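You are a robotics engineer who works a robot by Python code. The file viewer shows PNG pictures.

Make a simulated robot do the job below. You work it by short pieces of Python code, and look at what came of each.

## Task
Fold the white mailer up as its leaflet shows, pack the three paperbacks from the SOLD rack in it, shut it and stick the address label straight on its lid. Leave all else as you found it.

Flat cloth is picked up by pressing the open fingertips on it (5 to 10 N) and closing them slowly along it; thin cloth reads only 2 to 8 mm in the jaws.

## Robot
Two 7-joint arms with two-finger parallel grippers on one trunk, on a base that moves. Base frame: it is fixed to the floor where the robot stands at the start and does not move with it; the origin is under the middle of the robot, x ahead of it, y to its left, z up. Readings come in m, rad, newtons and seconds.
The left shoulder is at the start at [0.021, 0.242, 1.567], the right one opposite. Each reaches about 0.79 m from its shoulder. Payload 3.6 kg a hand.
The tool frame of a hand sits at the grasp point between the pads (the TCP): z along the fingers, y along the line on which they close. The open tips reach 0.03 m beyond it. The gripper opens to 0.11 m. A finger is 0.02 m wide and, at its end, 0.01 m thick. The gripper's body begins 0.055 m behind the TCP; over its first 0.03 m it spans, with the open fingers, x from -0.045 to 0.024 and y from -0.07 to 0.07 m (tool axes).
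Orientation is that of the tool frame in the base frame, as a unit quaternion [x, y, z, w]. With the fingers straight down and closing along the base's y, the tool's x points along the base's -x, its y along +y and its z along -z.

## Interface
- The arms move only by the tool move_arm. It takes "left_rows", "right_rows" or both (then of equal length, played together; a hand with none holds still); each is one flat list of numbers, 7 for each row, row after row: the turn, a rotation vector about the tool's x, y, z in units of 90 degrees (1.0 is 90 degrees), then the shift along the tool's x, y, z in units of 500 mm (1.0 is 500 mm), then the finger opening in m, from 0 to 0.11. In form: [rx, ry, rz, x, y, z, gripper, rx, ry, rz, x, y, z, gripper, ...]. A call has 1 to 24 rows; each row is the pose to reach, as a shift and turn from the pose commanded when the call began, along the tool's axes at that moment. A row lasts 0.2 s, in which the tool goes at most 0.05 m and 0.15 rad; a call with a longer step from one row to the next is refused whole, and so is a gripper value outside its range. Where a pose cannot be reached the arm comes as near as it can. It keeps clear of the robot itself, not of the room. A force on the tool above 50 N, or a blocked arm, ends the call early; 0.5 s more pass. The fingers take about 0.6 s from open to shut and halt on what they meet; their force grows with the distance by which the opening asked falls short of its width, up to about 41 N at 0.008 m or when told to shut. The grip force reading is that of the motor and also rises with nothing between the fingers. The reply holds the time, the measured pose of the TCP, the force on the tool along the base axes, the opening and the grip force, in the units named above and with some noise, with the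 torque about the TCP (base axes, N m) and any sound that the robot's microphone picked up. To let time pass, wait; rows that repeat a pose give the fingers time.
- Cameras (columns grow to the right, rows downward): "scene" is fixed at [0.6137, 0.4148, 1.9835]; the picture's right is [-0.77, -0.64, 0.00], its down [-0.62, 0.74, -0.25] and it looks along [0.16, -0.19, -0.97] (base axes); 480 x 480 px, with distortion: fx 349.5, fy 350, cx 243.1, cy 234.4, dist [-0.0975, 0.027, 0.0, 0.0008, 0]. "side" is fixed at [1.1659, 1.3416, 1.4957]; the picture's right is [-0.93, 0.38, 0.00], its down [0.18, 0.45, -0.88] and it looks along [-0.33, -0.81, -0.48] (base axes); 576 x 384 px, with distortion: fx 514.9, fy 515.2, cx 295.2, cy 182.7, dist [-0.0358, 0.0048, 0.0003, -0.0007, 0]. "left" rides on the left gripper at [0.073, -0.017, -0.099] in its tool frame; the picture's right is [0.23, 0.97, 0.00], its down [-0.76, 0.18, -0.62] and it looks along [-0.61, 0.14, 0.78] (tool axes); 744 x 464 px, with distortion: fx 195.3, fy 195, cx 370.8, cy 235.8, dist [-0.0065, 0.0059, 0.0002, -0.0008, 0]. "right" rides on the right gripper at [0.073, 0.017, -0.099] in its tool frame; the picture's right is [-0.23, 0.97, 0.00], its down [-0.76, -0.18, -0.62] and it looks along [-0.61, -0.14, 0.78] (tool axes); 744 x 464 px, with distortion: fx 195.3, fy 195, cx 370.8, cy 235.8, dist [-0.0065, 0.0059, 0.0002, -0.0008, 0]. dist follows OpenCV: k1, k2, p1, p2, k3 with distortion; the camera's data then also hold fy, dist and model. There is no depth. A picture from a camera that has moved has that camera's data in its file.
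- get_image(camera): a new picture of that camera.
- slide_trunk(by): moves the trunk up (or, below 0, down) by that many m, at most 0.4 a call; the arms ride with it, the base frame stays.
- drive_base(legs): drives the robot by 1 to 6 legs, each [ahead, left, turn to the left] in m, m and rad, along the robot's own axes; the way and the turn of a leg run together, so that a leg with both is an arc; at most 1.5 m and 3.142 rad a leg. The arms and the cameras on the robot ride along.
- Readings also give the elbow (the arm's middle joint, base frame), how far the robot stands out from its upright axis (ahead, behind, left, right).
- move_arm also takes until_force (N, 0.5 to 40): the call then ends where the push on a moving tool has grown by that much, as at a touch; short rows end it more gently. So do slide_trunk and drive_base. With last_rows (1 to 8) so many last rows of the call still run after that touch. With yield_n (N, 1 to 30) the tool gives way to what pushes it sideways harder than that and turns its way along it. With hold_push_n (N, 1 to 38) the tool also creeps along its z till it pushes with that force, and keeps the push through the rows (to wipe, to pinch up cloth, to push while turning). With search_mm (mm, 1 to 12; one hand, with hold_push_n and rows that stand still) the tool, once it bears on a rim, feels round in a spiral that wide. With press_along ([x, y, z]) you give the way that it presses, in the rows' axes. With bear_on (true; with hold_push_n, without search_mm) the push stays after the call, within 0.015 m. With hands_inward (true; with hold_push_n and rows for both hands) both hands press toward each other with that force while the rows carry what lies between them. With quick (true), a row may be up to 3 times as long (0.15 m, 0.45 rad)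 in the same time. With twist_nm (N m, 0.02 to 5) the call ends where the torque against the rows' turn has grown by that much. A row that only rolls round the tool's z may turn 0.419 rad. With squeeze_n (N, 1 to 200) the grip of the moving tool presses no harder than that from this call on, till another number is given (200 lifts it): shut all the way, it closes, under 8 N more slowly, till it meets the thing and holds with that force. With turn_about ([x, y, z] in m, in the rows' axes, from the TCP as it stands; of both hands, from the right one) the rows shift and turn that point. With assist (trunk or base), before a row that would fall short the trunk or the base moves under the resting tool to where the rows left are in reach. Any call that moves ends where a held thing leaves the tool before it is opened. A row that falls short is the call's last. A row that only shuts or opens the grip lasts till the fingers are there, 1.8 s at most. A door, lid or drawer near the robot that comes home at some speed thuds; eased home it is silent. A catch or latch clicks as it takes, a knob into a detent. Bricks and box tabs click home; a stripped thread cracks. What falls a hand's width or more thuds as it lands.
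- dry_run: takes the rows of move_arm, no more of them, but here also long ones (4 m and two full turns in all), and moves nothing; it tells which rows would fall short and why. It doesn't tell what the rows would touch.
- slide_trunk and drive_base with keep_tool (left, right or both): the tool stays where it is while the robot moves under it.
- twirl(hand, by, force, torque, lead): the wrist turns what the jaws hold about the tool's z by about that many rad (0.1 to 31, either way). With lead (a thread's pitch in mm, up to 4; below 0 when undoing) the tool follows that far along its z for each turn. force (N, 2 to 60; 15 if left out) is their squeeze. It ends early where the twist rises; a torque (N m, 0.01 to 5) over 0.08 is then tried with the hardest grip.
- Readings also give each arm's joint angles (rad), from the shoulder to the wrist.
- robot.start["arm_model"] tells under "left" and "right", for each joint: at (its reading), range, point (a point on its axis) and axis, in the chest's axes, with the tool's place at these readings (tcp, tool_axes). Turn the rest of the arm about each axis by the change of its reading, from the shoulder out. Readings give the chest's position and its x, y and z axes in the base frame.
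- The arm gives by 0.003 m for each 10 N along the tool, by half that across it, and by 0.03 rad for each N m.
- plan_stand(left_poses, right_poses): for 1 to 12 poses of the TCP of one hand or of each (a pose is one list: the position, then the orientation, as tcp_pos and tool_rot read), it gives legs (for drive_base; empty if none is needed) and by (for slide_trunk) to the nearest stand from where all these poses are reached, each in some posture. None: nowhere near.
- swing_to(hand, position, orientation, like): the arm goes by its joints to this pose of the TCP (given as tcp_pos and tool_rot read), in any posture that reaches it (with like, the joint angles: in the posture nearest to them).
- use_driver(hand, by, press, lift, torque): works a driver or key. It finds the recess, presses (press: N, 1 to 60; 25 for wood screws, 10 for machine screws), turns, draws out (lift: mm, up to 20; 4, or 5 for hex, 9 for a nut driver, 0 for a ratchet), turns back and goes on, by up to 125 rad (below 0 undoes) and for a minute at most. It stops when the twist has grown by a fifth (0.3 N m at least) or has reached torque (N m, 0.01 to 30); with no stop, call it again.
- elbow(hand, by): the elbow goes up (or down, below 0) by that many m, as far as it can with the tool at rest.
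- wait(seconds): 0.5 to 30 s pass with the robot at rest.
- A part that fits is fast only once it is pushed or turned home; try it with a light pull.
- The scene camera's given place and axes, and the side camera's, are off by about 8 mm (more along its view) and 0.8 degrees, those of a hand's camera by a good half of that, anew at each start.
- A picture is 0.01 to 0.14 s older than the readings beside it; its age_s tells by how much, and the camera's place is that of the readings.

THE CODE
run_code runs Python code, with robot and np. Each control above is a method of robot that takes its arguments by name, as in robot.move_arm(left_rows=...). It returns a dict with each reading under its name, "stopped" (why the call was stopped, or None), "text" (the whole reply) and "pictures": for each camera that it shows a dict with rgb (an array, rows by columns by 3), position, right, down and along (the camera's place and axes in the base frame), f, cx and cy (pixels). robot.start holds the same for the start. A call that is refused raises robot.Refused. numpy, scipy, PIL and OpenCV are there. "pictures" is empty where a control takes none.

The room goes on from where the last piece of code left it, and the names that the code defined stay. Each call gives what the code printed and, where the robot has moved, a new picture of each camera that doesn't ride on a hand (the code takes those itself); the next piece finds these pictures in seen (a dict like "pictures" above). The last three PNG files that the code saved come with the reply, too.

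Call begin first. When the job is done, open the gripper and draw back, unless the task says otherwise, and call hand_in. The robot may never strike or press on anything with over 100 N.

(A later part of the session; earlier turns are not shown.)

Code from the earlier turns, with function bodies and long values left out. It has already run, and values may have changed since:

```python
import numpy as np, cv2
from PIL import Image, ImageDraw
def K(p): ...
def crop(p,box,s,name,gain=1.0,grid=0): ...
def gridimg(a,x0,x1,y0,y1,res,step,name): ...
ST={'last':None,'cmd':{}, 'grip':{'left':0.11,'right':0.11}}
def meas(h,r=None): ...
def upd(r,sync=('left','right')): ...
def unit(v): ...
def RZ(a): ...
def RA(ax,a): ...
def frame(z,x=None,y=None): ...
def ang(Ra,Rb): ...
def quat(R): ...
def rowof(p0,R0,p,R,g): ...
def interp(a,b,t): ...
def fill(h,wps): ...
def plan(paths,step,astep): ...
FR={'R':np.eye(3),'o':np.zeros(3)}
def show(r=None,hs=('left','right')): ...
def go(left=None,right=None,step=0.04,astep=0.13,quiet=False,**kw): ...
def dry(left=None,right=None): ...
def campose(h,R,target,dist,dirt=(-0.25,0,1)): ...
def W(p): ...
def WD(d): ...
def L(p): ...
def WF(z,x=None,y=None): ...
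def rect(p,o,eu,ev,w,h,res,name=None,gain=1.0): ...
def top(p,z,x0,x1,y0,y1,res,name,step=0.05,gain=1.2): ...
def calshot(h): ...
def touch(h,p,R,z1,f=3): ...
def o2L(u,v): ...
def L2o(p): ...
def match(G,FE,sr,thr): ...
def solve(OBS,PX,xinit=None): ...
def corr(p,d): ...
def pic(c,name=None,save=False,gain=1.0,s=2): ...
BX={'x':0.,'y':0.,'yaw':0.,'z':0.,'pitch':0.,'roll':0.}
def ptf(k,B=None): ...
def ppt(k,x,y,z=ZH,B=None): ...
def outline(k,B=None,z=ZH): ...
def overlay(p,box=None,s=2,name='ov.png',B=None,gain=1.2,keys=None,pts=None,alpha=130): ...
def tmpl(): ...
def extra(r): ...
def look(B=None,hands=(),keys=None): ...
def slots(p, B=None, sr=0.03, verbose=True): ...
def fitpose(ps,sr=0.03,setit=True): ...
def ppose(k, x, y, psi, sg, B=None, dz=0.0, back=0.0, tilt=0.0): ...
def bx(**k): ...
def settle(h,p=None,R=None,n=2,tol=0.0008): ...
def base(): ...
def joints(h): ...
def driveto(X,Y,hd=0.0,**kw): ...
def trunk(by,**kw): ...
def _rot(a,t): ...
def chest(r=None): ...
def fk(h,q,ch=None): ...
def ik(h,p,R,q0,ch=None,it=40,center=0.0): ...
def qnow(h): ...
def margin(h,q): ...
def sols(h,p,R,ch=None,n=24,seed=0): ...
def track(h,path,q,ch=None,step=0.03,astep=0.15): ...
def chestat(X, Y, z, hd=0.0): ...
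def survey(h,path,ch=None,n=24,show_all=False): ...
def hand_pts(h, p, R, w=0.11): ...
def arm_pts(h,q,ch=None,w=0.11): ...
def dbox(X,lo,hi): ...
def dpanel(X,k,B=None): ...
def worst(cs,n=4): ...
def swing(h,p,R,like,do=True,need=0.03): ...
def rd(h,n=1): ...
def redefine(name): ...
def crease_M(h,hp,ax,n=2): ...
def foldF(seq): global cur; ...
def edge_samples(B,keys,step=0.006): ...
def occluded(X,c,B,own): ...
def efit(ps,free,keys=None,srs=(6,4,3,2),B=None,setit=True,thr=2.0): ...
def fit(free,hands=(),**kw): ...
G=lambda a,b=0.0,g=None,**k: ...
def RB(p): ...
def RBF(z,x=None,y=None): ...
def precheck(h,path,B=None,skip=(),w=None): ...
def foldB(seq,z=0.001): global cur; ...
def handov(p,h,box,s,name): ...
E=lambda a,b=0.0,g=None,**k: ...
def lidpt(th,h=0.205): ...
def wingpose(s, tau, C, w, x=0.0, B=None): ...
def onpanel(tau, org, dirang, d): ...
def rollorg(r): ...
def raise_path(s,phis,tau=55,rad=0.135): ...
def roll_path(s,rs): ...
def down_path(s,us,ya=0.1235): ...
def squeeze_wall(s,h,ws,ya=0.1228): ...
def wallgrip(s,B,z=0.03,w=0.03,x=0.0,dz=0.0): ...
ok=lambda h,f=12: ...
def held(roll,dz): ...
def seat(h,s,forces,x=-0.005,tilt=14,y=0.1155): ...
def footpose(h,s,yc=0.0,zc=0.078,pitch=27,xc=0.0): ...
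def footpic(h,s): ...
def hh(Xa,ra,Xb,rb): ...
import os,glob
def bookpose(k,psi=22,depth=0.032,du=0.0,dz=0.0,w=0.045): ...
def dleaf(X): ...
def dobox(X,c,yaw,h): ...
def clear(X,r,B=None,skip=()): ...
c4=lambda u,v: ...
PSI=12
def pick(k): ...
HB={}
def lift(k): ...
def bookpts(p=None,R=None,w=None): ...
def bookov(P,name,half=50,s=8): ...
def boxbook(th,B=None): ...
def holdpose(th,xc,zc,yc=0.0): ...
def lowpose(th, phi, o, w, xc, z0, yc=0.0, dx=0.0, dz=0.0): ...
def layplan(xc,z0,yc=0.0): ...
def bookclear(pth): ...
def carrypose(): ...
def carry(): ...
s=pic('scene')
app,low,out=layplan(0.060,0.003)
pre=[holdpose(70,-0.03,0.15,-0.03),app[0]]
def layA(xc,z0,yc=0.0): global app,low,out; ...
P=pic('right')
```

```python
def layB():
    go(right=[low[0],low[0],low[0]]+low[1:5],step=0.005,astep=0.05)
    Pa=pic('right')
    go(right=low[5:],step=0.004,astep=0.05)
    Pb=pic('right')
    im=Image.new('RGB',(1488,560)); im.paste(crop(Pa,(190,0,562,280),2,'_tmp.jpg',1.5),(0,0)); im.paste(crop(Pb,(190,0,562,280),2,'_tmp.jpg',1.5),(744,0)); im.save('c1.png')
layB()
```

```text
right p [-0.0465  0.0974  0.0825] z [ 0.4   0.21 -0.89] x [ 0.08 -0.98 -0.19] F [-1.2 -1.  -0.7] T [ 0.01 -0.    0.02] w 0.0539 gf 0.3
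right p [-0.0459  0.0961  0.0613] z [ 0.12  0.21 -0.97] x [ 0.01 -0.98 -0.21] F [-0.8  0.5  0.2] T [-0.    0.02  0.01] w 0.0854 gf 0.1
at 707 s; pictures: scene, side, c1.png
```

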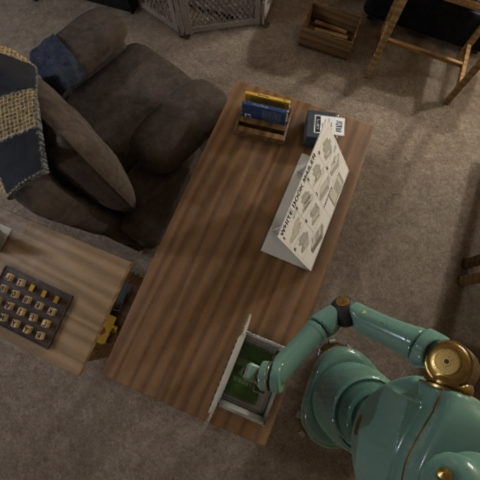

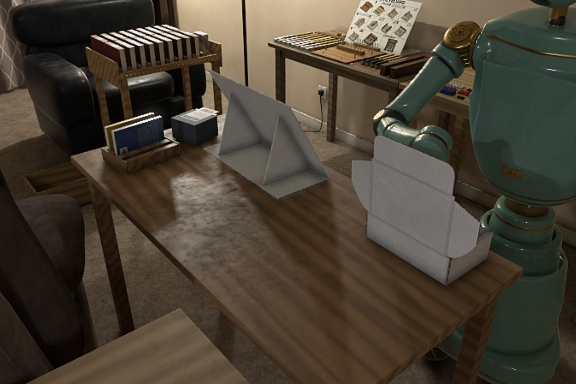

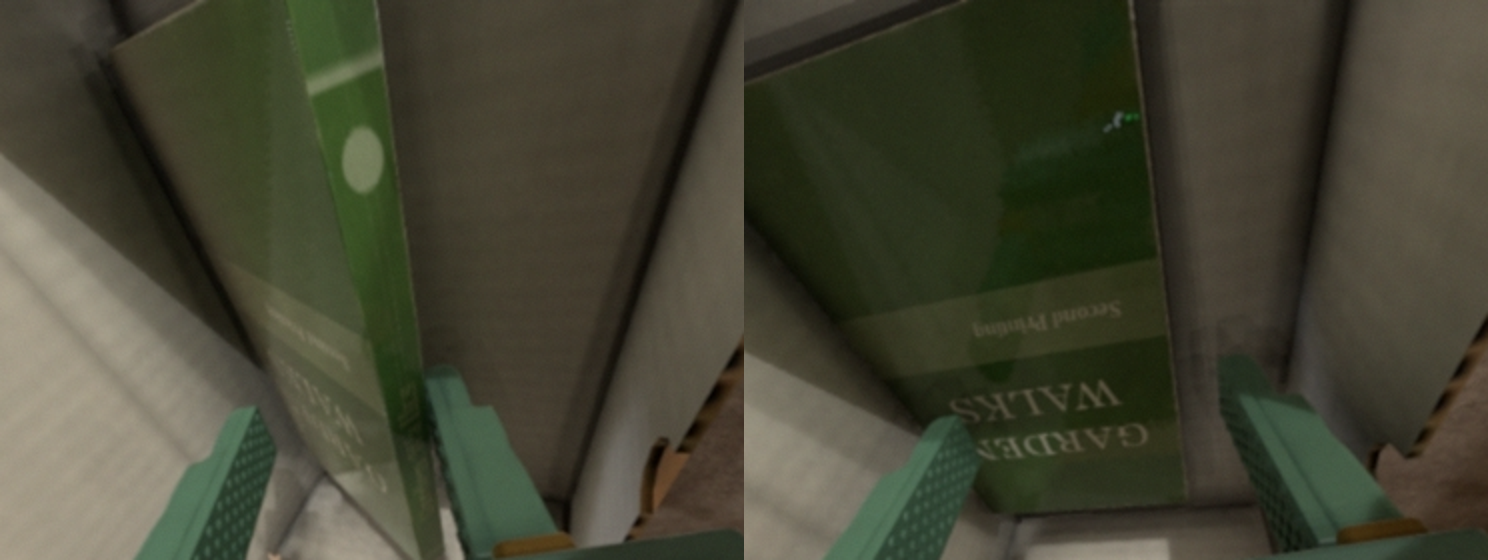

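```python
def boxtop(P,z,name,gain=1.6,res=0.00025):
    ex=RZ(BX['yaw'])[:,0]; ey=RZ(BX['yaw'])[:,1]
    a=rect(P,W(BP(0.10,0.14,z)),WD(-ey),WD(-ex),0.28,0.20,res,None,gain); gridimg(a,-0.10,0.10,-0.14,0.14,res,0.02,name)
def layC(z):
    go(right=out,step=0.025); 
    vw=(W(BP(-0.02,0.04,0.20)),BF([0.1,-0.1,-1],x=[0,-1,0]),0.10)
    go(right=[vw]); P=pic('right'); boxtop(P,z,'c1.png'); return P
P=layC(0.017)
```

```text
right p [-0.1154  0.0946  0.2008] z [ 0.26  0.21 -0.94] x [ 0.05 -0.98 -0.2 ] F [-0.   0.3  0.4] T [-0.01  0.03  0.04] w 0.0602 gf 0.0
right p [-0.0621  0.1376  0.2005] z [ 0.09 -0.1  -0.99] x [-0.01 -1.    0.1 ] F [-1.4  0.2  0.1] T [-0.02 -0.    0.04] w 0.1005 gf 0.1
at 710 s; pictures: scene, side, c1.png
```

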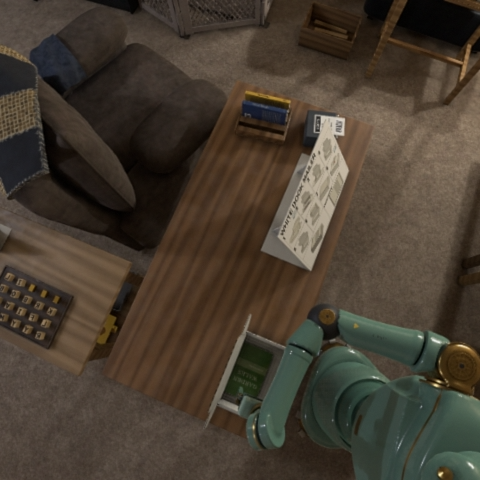

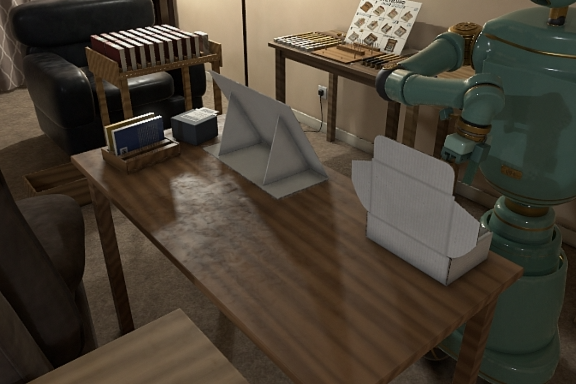

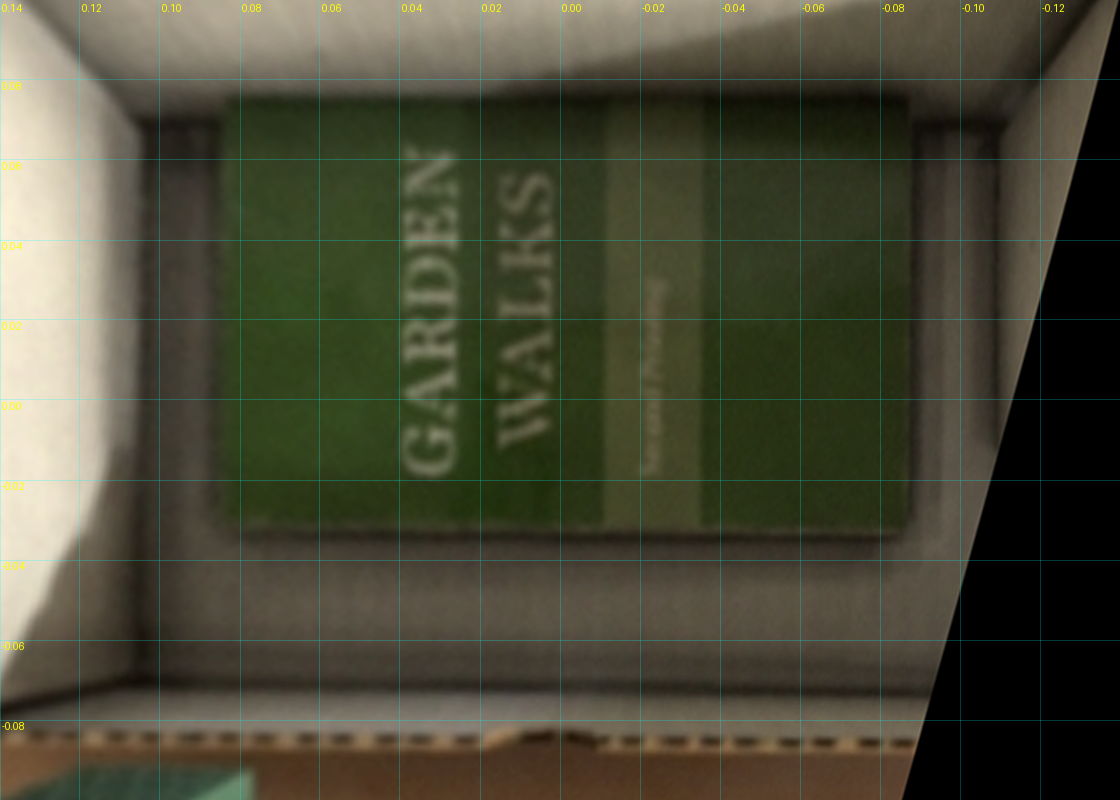

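```python
def torack(k):
    cp=carrypose(); mid=(W(BP(-0.07,-0.05,0.26)),cp[1],0.032)
    go(right=[mid,(cp[0],cp[1],0.032)],quiet=True)
    if not ST['ok']: return
    driveto(-0.53,-0.65,0); driveto(-0.43,-0.65,0)
    a=bookpose(k,PSI,0.030,dz=0.075,w=0.05)
    pth=[(W([0.06,-0.91,0.28]),FR['R']@RZ(40)@FR['R'].T@a[1],0.05),(W([0.22,-0.87,0.25]),a[1],0.05),a]
    precheck('right',pth,arm=True); r=dry(right=pth)
    if 'every row' not in r['text']: return
    go(right=pth,quiet=True); settle('right',a[0],a[1]); P=pic('right')
    top(P,0.119,0.16,0.38,-0.885,-0.715,0.00025,'c1.png',step=0.02,gain=1.4)
torack('b')
```

```text
base L [-0.5281 -0.6479] hd 1.0 chest [-0.4593 -0.6457  0.3863] elb [-0.5596 -0.1113  0.3923] [-0.2822 -1.1532  0.3299]
base L [-0.429  -0.6479] hd 1.0 chest [-0.3609 -0.6467  0.3863] elb [-0.4607 -0.1153  0.3921] [-0.1794 -1.1535  0.3269]
  ik err 0.0 marg 0.14 qend [ 1.6   0.24 -1.18  0.85  1.72 -1.86  1.06]
  clear [('leaf', 0.075), ('rack', 0.119), ('disp', 0.156), ('table', 0.162)]
  arm [('leaf', 0.098), ('disp', 0.214), ('rack', 0.279), ('table', 0.289)]
dry: every row is in reach
right p [ 0.2655 -0.7949  0.1932] z [ 0.2   0.02 -0.98] x [-0.97 -0.1  -0.2 ] F [ 0.3 -0.8  1.2] T [-0.   -0.01 -0.01] w 0.0499 gf 0.0
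at 725 s; pictures: scene, side, c1.png
```

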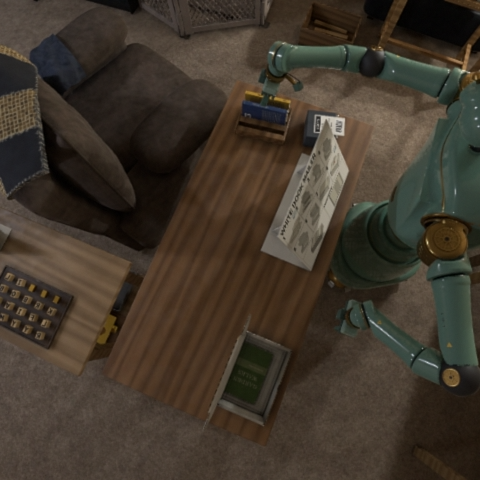

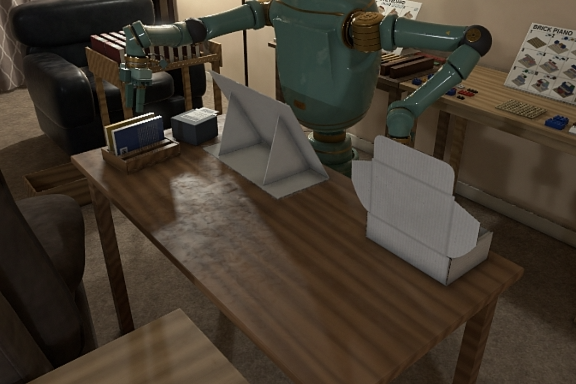

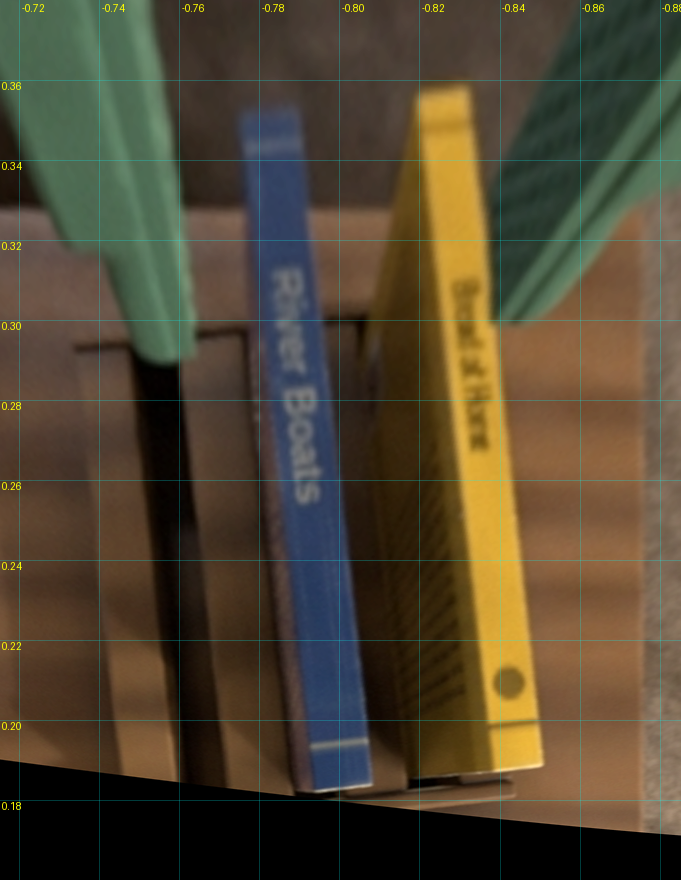

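```python
pick('b')
if ST['ok'] and 0.011<ST['last']['right_grip_width']<0.018:
    lift('b'); d=pic('side'); bookov(d,'c1.png')
```

```text
ik err 0.0 marg 0.6 qend [ 1.46  0.2  -1.13  0.79  1.54 -1.72  0.95]
  clear [('rack', 0.044), ('leaf', 0.071), ('table', 0.087), ('disp', 0.122)]
  arm [('leaf', 0.061), ('disp', 0.172), ('rack', 0.213), ('table', 0.247)]
dry: every row is in reach
right p [ 0.2654 -0.7918  0.1641] z [ 0.21  0.03 -0.98] x [-0.97 -0.1  -0.21] F [ 0.  -0.3 -0.1] T [0.01 0.01 0.04] w 0.0323 gf 0.0
right p [ 0.2645 -0.7939  0.1162] z [ 0.21  0.03 -0.98] x [-0.97 -0.1  -0.21] F [-0.1  0.6  0.5] T [-0.02  0.04  0.  ] w 0.0323 gf 0.3
right p [ 0.2662 -0.7923  0.1174] z [ 0.21  0.02 -0.98] x [-0.97 -0.11 -0.21] F [ 0.1  0.1 -1.1] T [0.   0.   0.03] w 0.0323 gf 0.0
right p [ 0.2658 -0.7924  0.1187] z [ 0.21  0.02 -0.98] x [-0.97 -0.11 -0.21] F [-1.2 -0.1  1.3] T [ 0.04 -0.01  0.04] w 0.0148 gf 21.1
right p [ 0.2667 -0.7908  0.1682] z [ 0.21  0.02 -0.98] x [-0.97 -0.11 -0.21] F [-0.1  0.1 -1.7] T [0.01 0.02 0.01] w 0.0148 gf 21.8
right p [ 0.2683 -0.7919  0.2581] z [ 0.21  0.02 -0.98] x [-0.97 -0.11 -0.21] F [-0.4  0.6 -1.2] T [-0.    0.02  0.01] w 0.0148 gf 21.9
mean F [-0.26, -0.34, -1.55]
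at 739 s; pictures: scene, side, c1.png
```

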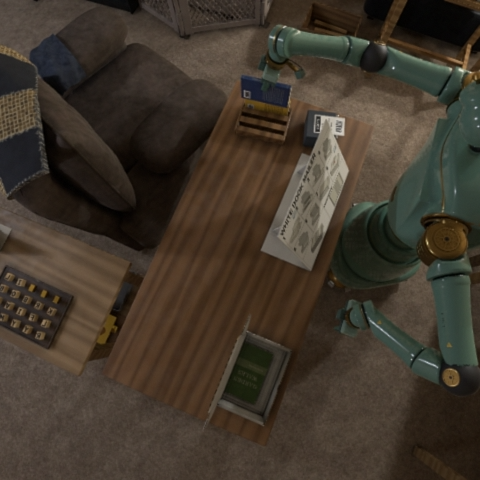

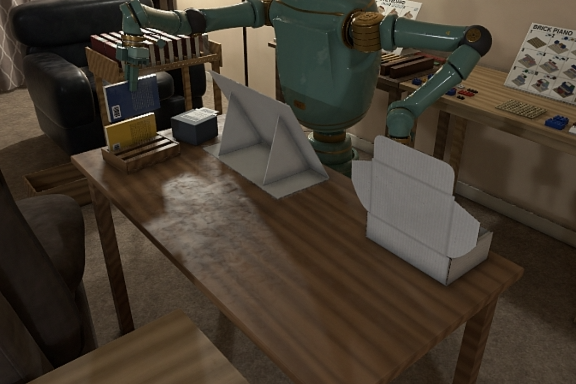

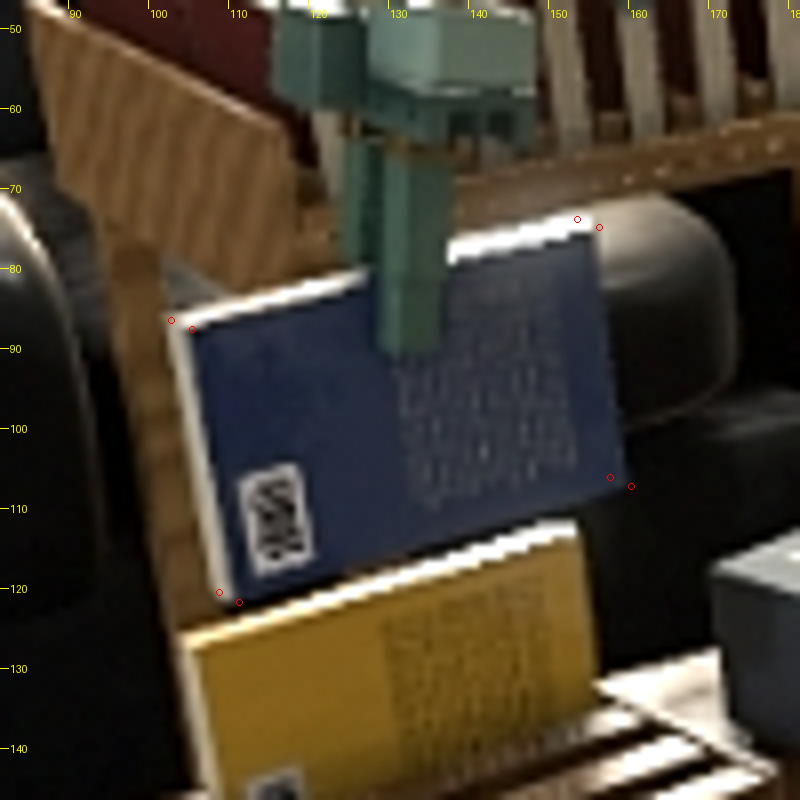

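```python
carry()
def over(xc,z0):
    app,low,out=layplan(xc,z0); pre=[holdpose(70,-0.03,0.15,-0.03),app[0]]
    print(bookclear(pre)); r=dry(right=pre+app[1:]+low+out)
    if 'every row' not in r['text']: ST['ok']=False; return
    go(right=pre,step=0.03); settle('right',app[0][0],app[0][1])
    P=pic('right'); efit([P],'x y yaw'.split(),keys=['base','F','B','IR','IL','MR','ML','SR'],setit=False); fit('x y yaw lid',hands=('right',),setit=False)
    overlay(P,(0,0,744,400),2,'right.png',pts=[L(x) for x in bookpts()])
if ST['ok']: over(0.060,0.017)
```

```text
[('leaf', 0.057), ('disp', 0.088), ('rack', 0.111), ('table', 0.154)]
dry: every row is in reach
right p [-0.0257 -0.8848  0.2908] z [ 0.25  0.21 -0.94] x [ 0.07 -0.98 -0.2 ] F [ 0.3 -0.7 -1.1] T [ 0.   -0.03  0.01] w 0.0148 gf 21.7
base L [-0.5327 -0.6481] hd 1.0 chest [-0.4628 -0.6486  0.3838] elb [-0.5639 -0.1143  0.3917] [-0.2803 -1.1562  0.3282]
base L [-0.5313  0.0949] hd 1.4 chest [-0.4631  0.0935  0.3838] elb [-0.57    0.6262  0.3945] [-0.2801 -0.4102  0.328 ]
right p [-0.1281 -0.1426  0.2907] z [ 0.25  0.22 -0.94] x [ 0.08 -0.98 -0.2 ] F [-0.1  0.3 -1.4] T [-0.01  0.    0.  ] w 0.0148 gf 21.9
[('ML', 0.044), ('MR', 0.044), ('IL', 0.044), ('IR', 0.044)]
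dry: every row is in reach
right p [-0.0677  0.0948  0.2079] z [ 0.46  0.2  -0.86] x [ 0.09 -0.98 -0.18] F [-0.4  1.1 -2.1] T [ 0.02  0.09 -0.01] w 0.0148 gf 21.9
right p [-0.0697  0.0953  0.2075] z [ 0.46  0.21 -0.86] x [ 0.1  -0.98 -0.18] F [ 0.2  0.4 -1.6] T [-0.01  0.08 -0.01] w 0.0148 gf 21.7
fit {'x': -0.0424, 'y': 0.0958, 'yaw': -2.4} med px 0.42 n 65
fit {'x': -0.0389, 'y': 0.0953, 'yaw': -0.7, 'lid': -2.7} med px 0.45 n 397
at 755 s; pictures: scene, side, right.png
```

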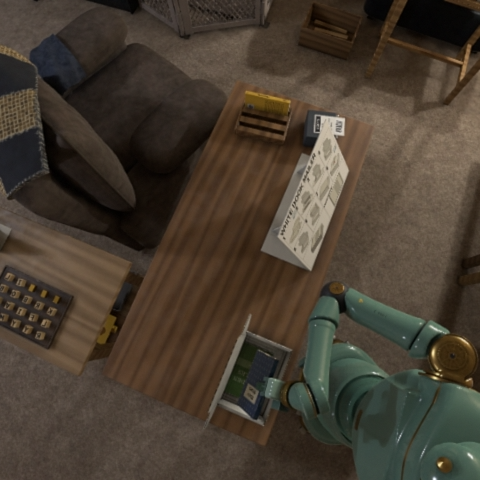

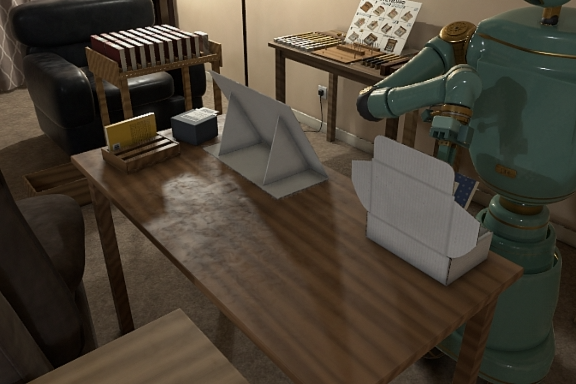

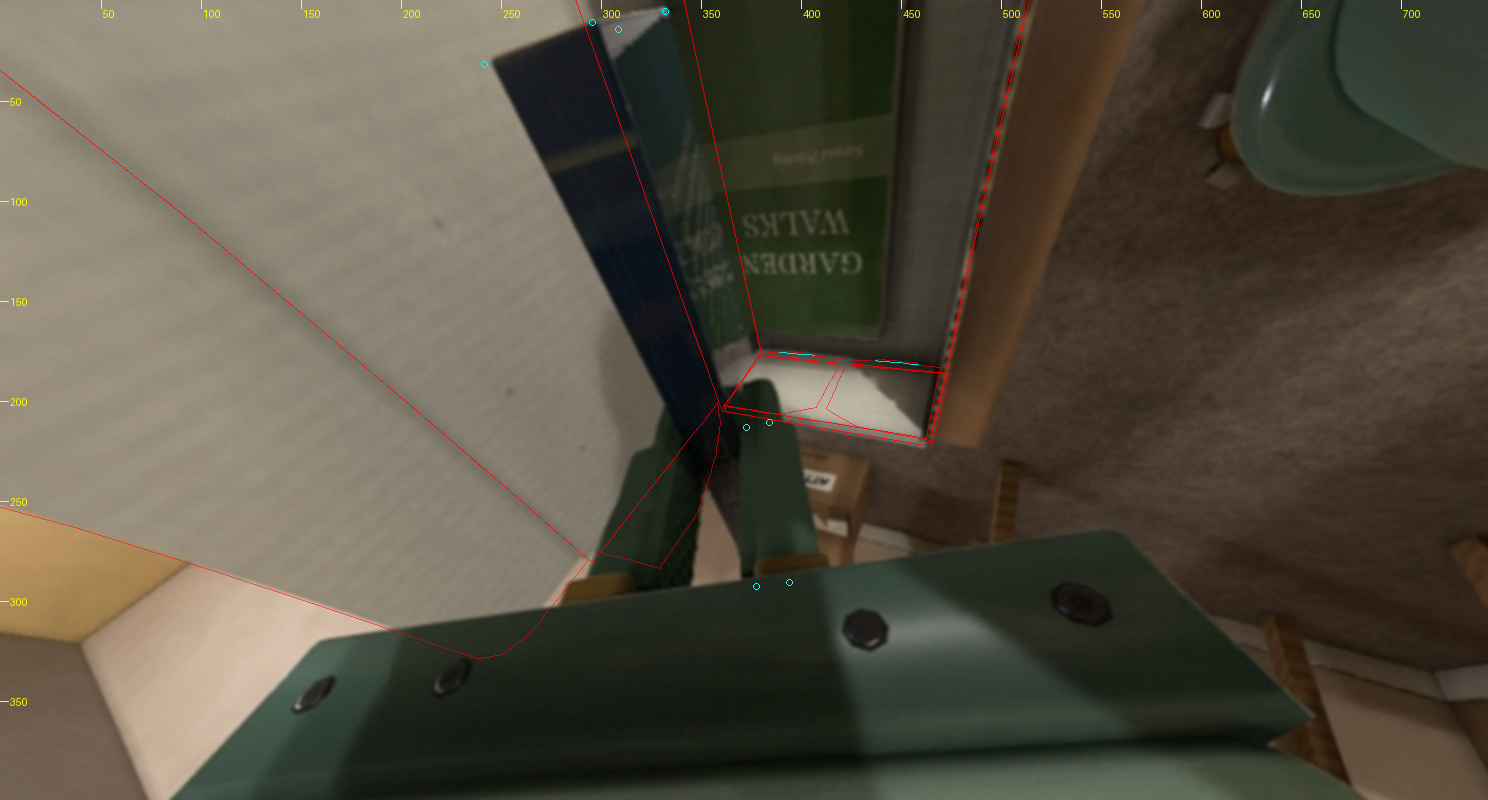

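```python
BX.update(x=-0.0408,y=0.096,yaw=-0.5)
layA(0.060,0.017)
X=np.array([RZ(-BX['yaw'])@(L(x)-[BX['x'],BX['y'],0]) for x in bookpts()])
if X[1::2][:,2].min()<0.022:
    layB(); os.replace('c1.png','c2.png'); P=layC(0.032)
```

```text
right p [-0.0436  0.0929  0.1134] z [ 0.63  0.2  -0.75] x [ 0.12 -0.98 -0.16] F [ 0.4  0.3 -1.5] T [0.02 0.07 0.01] w 0.0148 gf 22.1
  >> stopped in row 8 (right hand): the force on the tool changed by as much as was asked; the commanded pose now lies on the row's line, as far along as the tool got
right p [-0.0441  0.094   0.1055] z [ 0.63  0.2  -0.75] x [ 0.12 -0.98 -0.16] F [-0.2 -0.4 -0.4] T [0.04 0.04 0.02] w 0.0148 gf 21.6
fore-edge corners (box) [[0.0595, 0.0856, 0.0192], [0.0711, 0.0856, 0.029], [0.0589, -0.0858, 0.0193], [0.0705, -0.0858, 0.0291]]
right p [-0.0477  0.093   0.0989] z [ 0.4   0.21 -0.89] x [ 0.08 -0.98 -0.19] F [-2.2 -0.9  0.6] T [-0.02  0.07 -0.02] w 0.054 gf 1.2
right p [-0.0466  0.0942  0.0756] z [ 0.13  0.21 -0.97] x [ 0.02 -0.98 -0.21] F [0.1 0.3 0.4] T [-0.02 -0.04 -0.01] w 0.0851 gf 0.1
right p [-0.1171  0.0933  0.2161] z [ 0.26  0.21 -0.94] x [ 0.05 -0.98 -0.2 ] F [-0.6  0.9  0.3] T [ 0.01 -0.03 -0.01] w 0.0603 gf 0.1
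right p [-0.0593  0.1352  0.1979] z [ 0.1  -0.1  -0.99] x [-0.02 -0.99  0.1 ] F [ 0.4 -0.8  0.1] T [ 0.01  0.03 -0.01] w 0.1002 gf 0.0
at 770 s; pictures: scene, side, c2.png, c1.png
```

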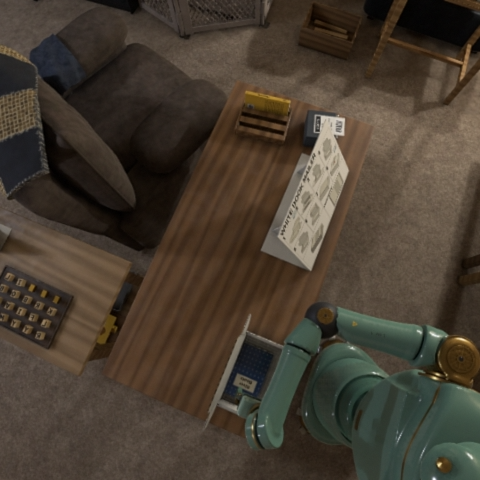

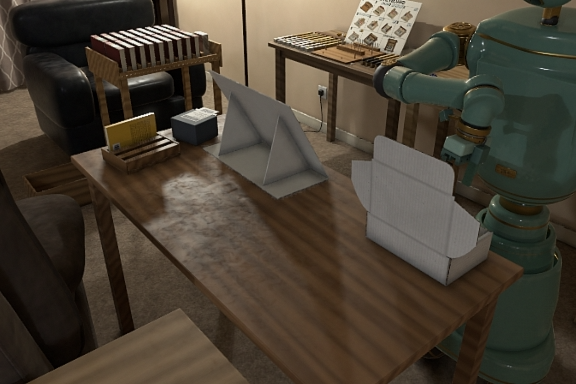

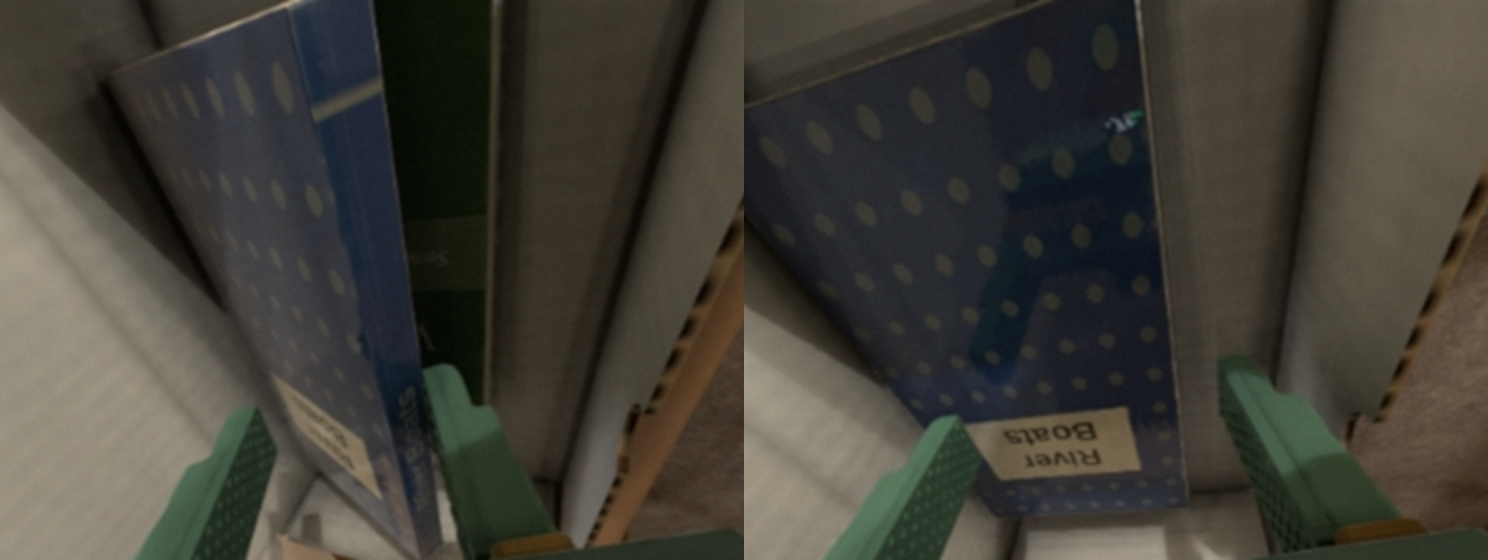

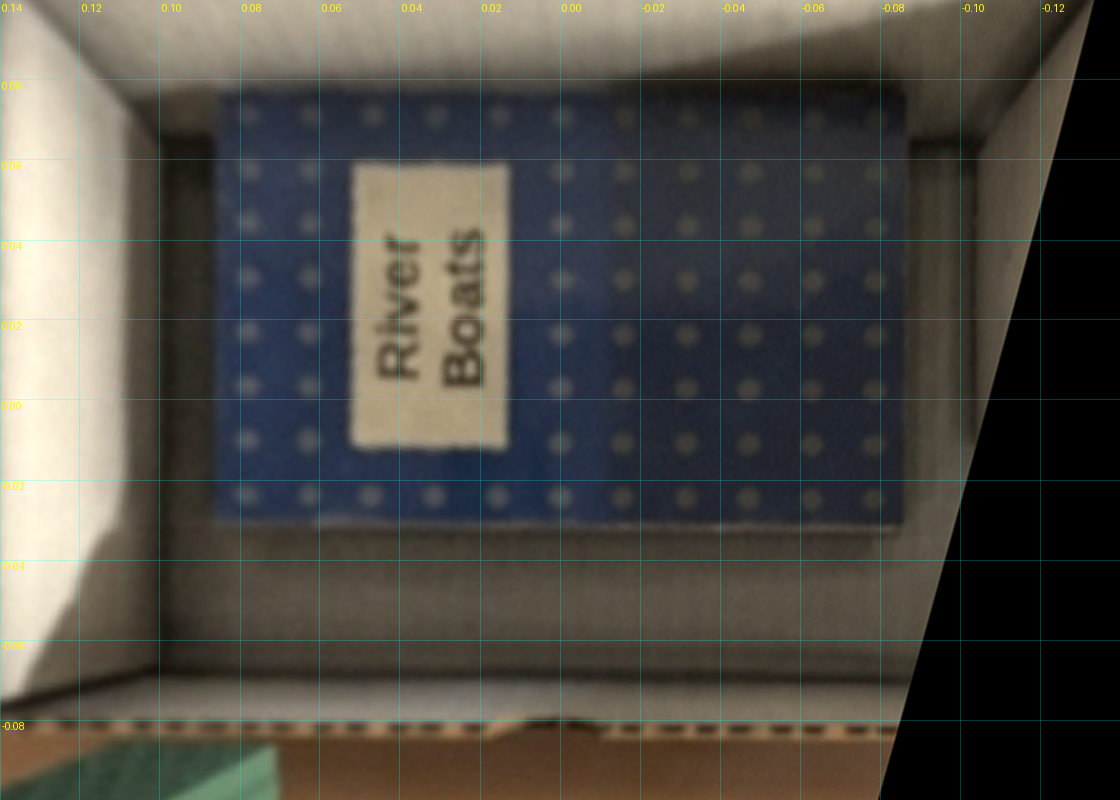

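```python
BX.update(x=-0.0395)
torack('y'); os.replace('c1.png','c2.png')
if ST['ok']:
    pick('y')
    if ST['ok'] and 0.010<ST['last']['right_grip_width']<0.018:
        lift('y'); d=pic('side'); bookov(d,'c1.png')
```

```text
base L [-0.538  -0.6467] hd -1.0 chest [-0.4675 -0.65    0.3857] elb [-0.5516 -0.1116  0.3903] [-0.3113 -1.1675  0.3409]
base L [-0.4312 -0.6499] hd -0.9 chest [-0.3632 -0.6512  0.3851] elb [-0.4472 -0.1164  0.3913] [-0.2013 -1.1708  0.3415]
  ik err 0.0 marg 0.14 qend [ 1.63  0.23 -1.2   0.74  1.73 -1.81  0.91]
  clear [('leaf', 0.085), ('rack', 0.119), ('disp', 0.156), ('table', 0.162)]
  arm [('leaf', 0.124), ('disp', 0.223), ('rack', 0.282), ('table', 0.296)]
dry: every row is in reach
right p [ 0.2705 -0.8367  0.1917] z [ 0.21  0.02 -0.98] x [-0.97 -0.1  -0.21] F [-0.7 -0.3 -0.1] T [-0.02  0.03  0.  ] w 0.0501 gf 0.0
  ik err 0.0 marg 0.59 qend [ 1.5   0.19 -1.17  0.66  1.58 -1.65  0.8 ]
  clear [('rack', 0.044), ('leaf', 0.08), ('table', 0.087), ('disp', 0.119)]
  arm [('leaf', 0.092), ('disp', 0.183), ('rack', 0.214), ('table', 0.257)]
dry: every row is in reach
right p [ 0.2694 -0.8357  0.1634] z [ 0.2   0.02 -0.98] x [-0.97 -0.11 -0.21] F [ 0.1  0.7 -0.4] T [-0.02 -0.02  0.02] w 0.0319 gf 0.0
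right p [ 0.27   -0.8356  0.1155] z [ 0.2   0.02 -0.98] x [-0.97 -0.11 -0.21] F [-0.4  0.4 -0.4] T [-0.01 -0.04 -0.02] w 0.0319 gf 0.1
right p [ 0.2691 -0.8355  0.1187] z [ 0.21  0.02 -0.98] x [-0.97 -0.11 -0.21] F [ 0.8 -0.8  0.8] T [-0.02  0.05  0.01] w 0.0319 gf 0.1
right p [ 0.2683 -0.8365  0.119 ] z [ 0.21  0.02 -0.98] x [-0.97 -0.11 -0.21] F [1.1 0.3 1.2] T [ 0.01  0.01 -0.02] w 0.0127 gf 27.1
right p [ 0.2688 -0.8366  0.1695] z [ 0.21  0.02 -0.98] x [-0.97 -0.11 -0.21] F [ 0.1 -1.1 -1.4] T [0.02 0.   0.04] w 0.0127 gf 27.1
right p [ 0.2693 -0.8391  0.2599] z [ 0.21  0.02 -0.98] x [-0.97 -0.11 -0.21] F [ 0.5  0.  -1. ] T [-0.05 -0.    0.01] w 0.0127 gf 27.4
mean F [0.3, -0.12, -1.69]
at 798 s; pictures: scene, side, c2.png, c1.png
```

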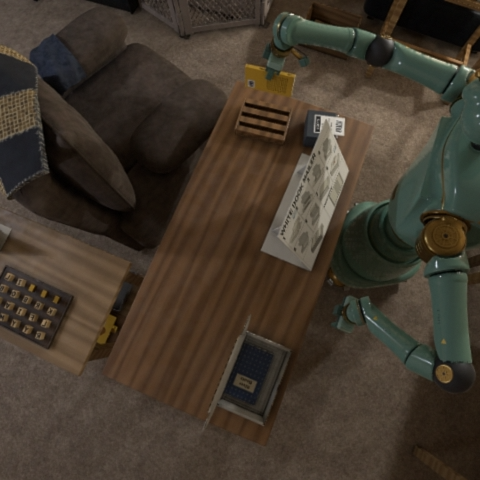

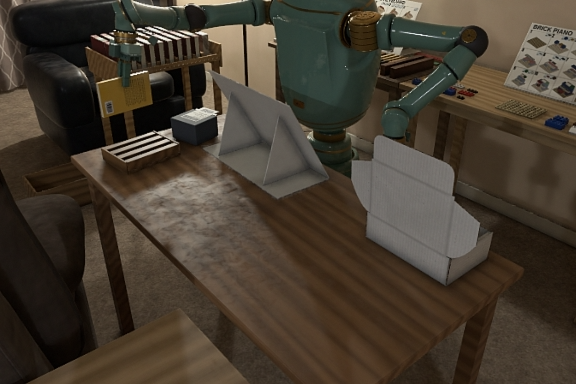

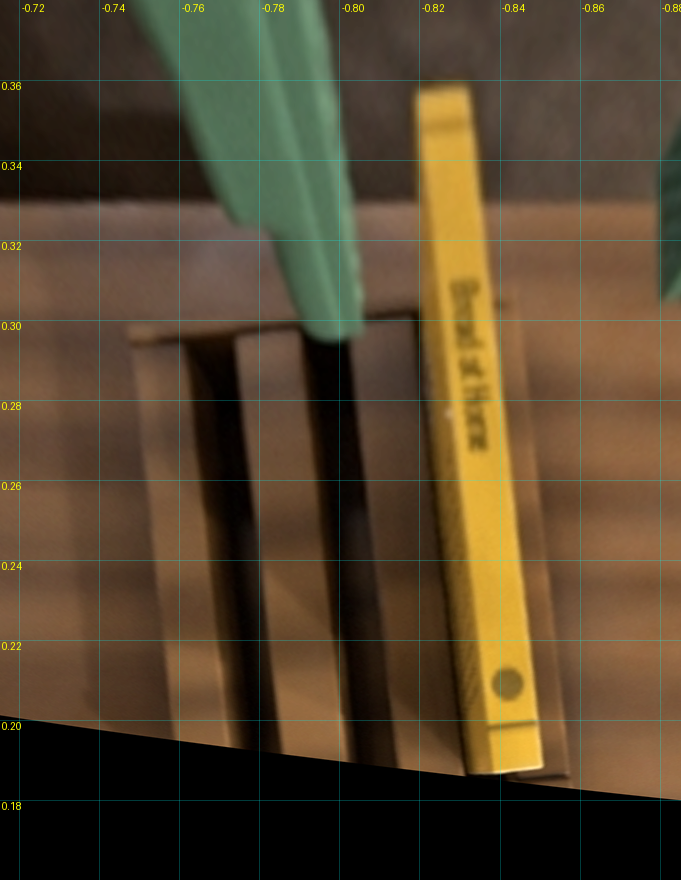

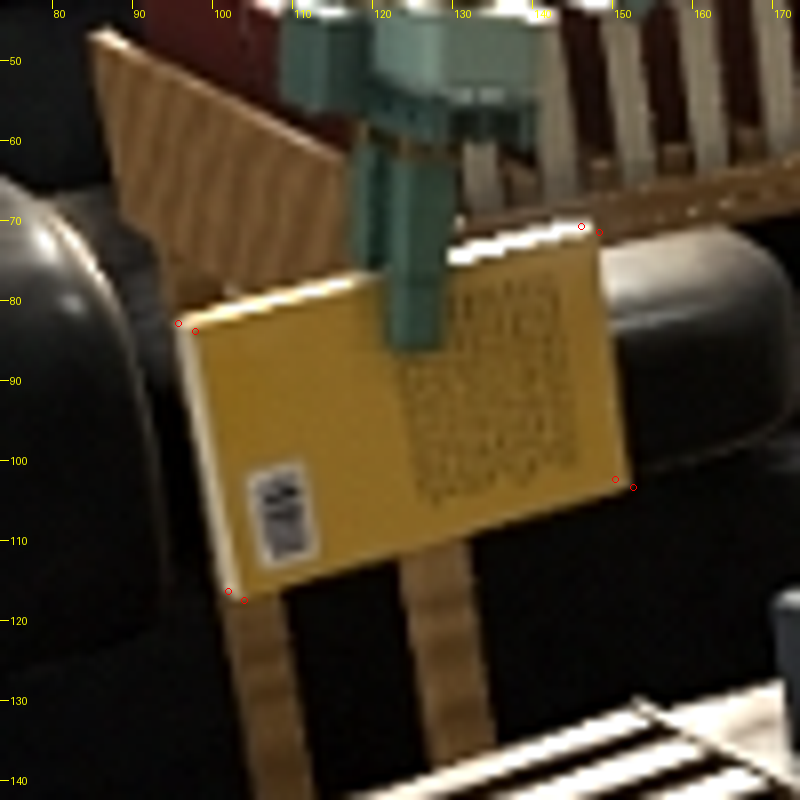

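```python
carry()
if ST['ok']: over(0.061,0.032)
```

```text
[('leaf', 0.071), ('disp', 0.09), ('rack', 0.112), ('table', 0.155)]
dry: every row is in reach
right p [-0.0342 -0.9003  0.2912] z [ 0.25  0.21 -0.95] x [ 0.04 -0.98 -0.2 ] F [ 0.6 -0.1 -1.4] T [0. 0. 0.] w 0.0127 gf 27.1
base L [-0.5276 -0.6508] hd -0.9 chest [-0.4592 -0.6512  0.3867] elb [-0.5436 -0.1168  0.3896] [-0.2992 -1.1645  0.3339]
base L [-0.5281  0.0892] hd -1.4 chest [-0.4608  0.0891  0.3861] elb [-0.5377  0.6246  0.3924] [-0.3006 -0.4287  0.3391]
right p [-0.1312 -0.164   0.2911] z [ 0.25  0.2  -0.95] x [ 0.03 -0.98 -0.2 ] F [ 0.3 -0.5 -1.2] T [-0.03  0.03 -0.05] w 0.0127 gf 27.8
[('ML', 0.044), ('MR', 0.044), ('IL', 0.044), ('IR', 0.044)]
dry: every row is in reach
right p [-0.0697  0.0917  0.2069] z [ 0.46  0.2  -0.87] x [ 0.09 -0.98 -0.19] F [-0.6  1.  -1.2] T [-0.01  0.03  0.01] w 0.0127 gf 27.3
right p [-0.0678  0.0917  0.2067] z [ 0.46  0.21 -0.86] x [ 0.1  -0.98 -0.19] F [-0.6 -0.2 -2.1] T [0.01 0.04 0.01] w 0.0127 gf 27.6
fit {'x': -0.0375, 'y': 0.1121, 'yaw': -1.9} med px 0.48 n 68
fit {'x': -0.037, 'y': 0.0955, 'yaw': -0.7, 'lid': -2.2} med px 0.50 n 391
at 813 s; pictures: scene, side, right.png
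```

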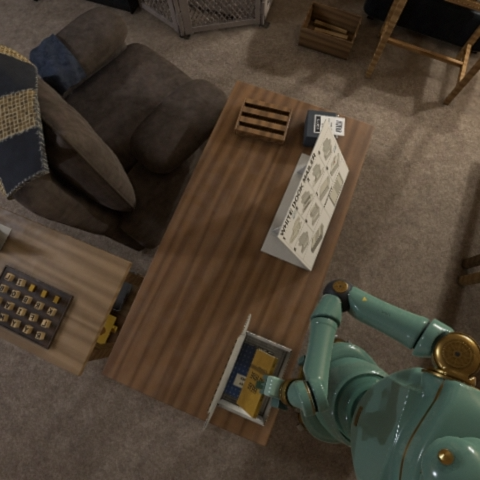

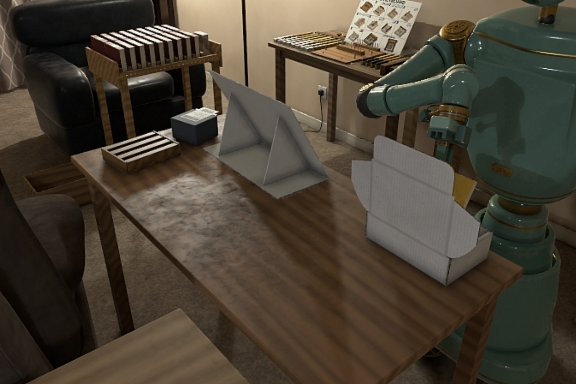

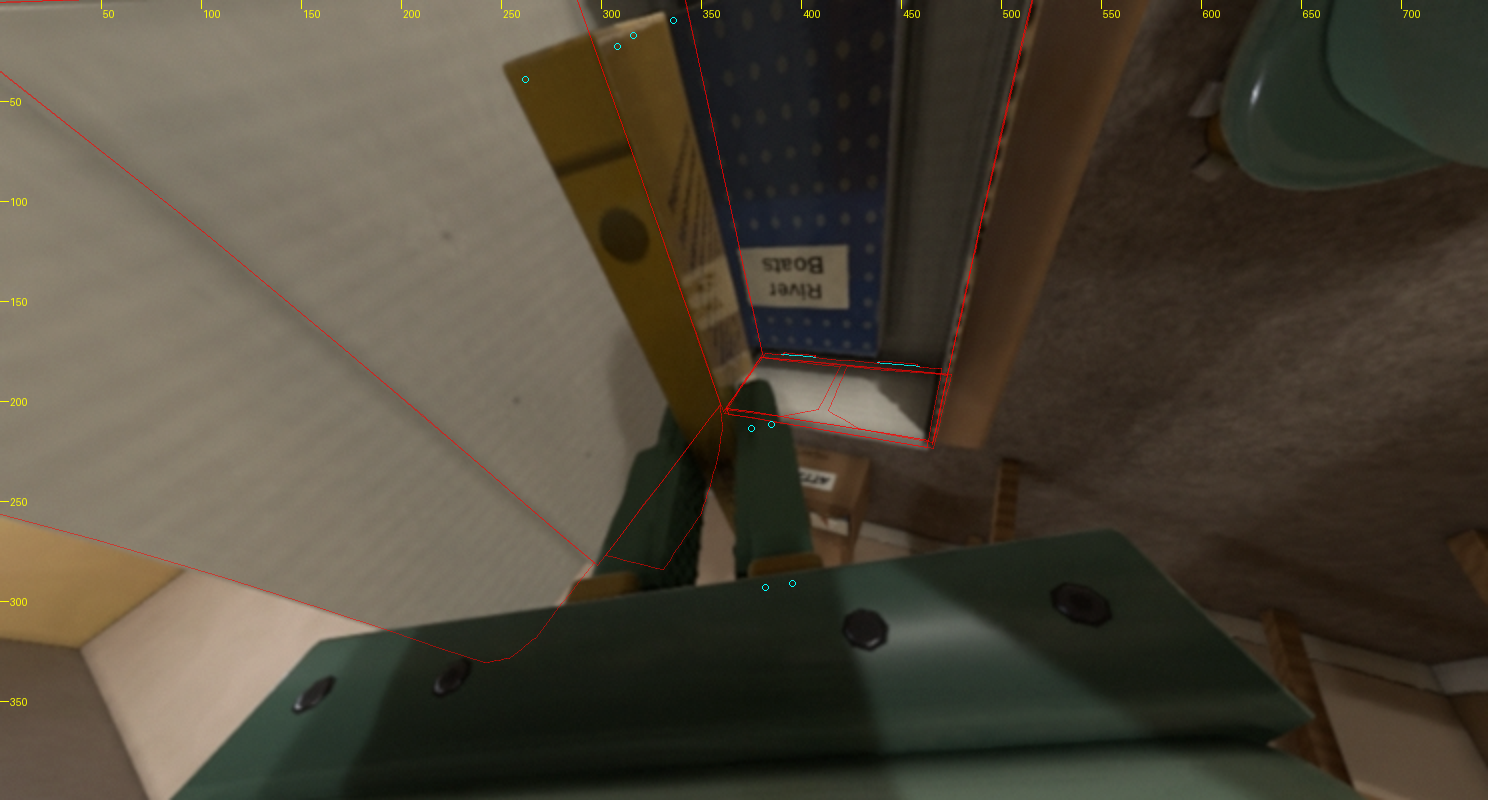

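```python
BX.update(x=-0.0385,y=0.096,yaw=-0.6)
layA(0.061,0.032)
X=np.array([RZ(-BX['yaw'])@(L(x)-[BX['x'],BX['y'],0]) for x in bookpts()])
if X[1::2][:,2].min()<0.037:
    layB(); os.replace('c1.png','c2.png'); P=layC(0.045)
```

```text
right p [-0.0432  0.0908  0.126 ] z [ 0.63  0.2  -0.75] x [ 0.12 -0.98 -0.17] F [-0.6  0.5 -1.8] T [ 0.02  0.09 -0.01] w 0.0127 gf 27.6
  >> stopped in row 7 (right hand): the force on the tool changed by as much as was asked; the commanded pose now lies on the row's line, as far along as the tool got
right p [-0.0415  0.0906  0.121 ] z [ 0.63  0.2  -0.75] x [ 0.12 -0.98 -0.16] F [ 0.5  0.6 -1.1] T [-0.05  0.02 -0.03] w 0.0127 gf 27.5
fore-edge corners (box) [[0.0612, 0.0846, 0.0353], [0.0711, 0.0845, 0.0437], [0.0602, -0.0868, 0.0354], [0.0701, -0.0869, 0.0438]]
right p [-0.0455  0.0917  0.1132] z [ 0.4   0.21 -0.89] x [ 0.08 -0.98 -0.2 ] F [-1.7  0.1  0.8] T [-0.03  0.07 -0.01] w 0.0542 gf 0.6
right p [-0.0433  0.0915  0.0875] z [ 0.12  0.21 -0.97] x [ 0.01 -0.98 -0.21] F [-0.2 -0.2  0.6] T [-0.03  0.02  0.03] w 0.085 gf 0.0
right p [-0.1115  0.0935  0.2289] z [ 0.25  0.21 -0.94] x [ 0.04 -0.98 -0.2 ] F [ 0.6 -0.1 -0.7] T [0.04 0.04 0.01] w 0.06 gf 0.0
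right p [-0.0587  0.1378  0.1999] z [ 0.09 -0.1  -0.99] x [-0.02 -0.99  0.1 ] F [ 0.1 -0.3  0.6] T [-0.01  0.01  0.01] w 0.0999 gf 0.1
at 828 s; pictures: scene, side, c2.png, c1.png
```

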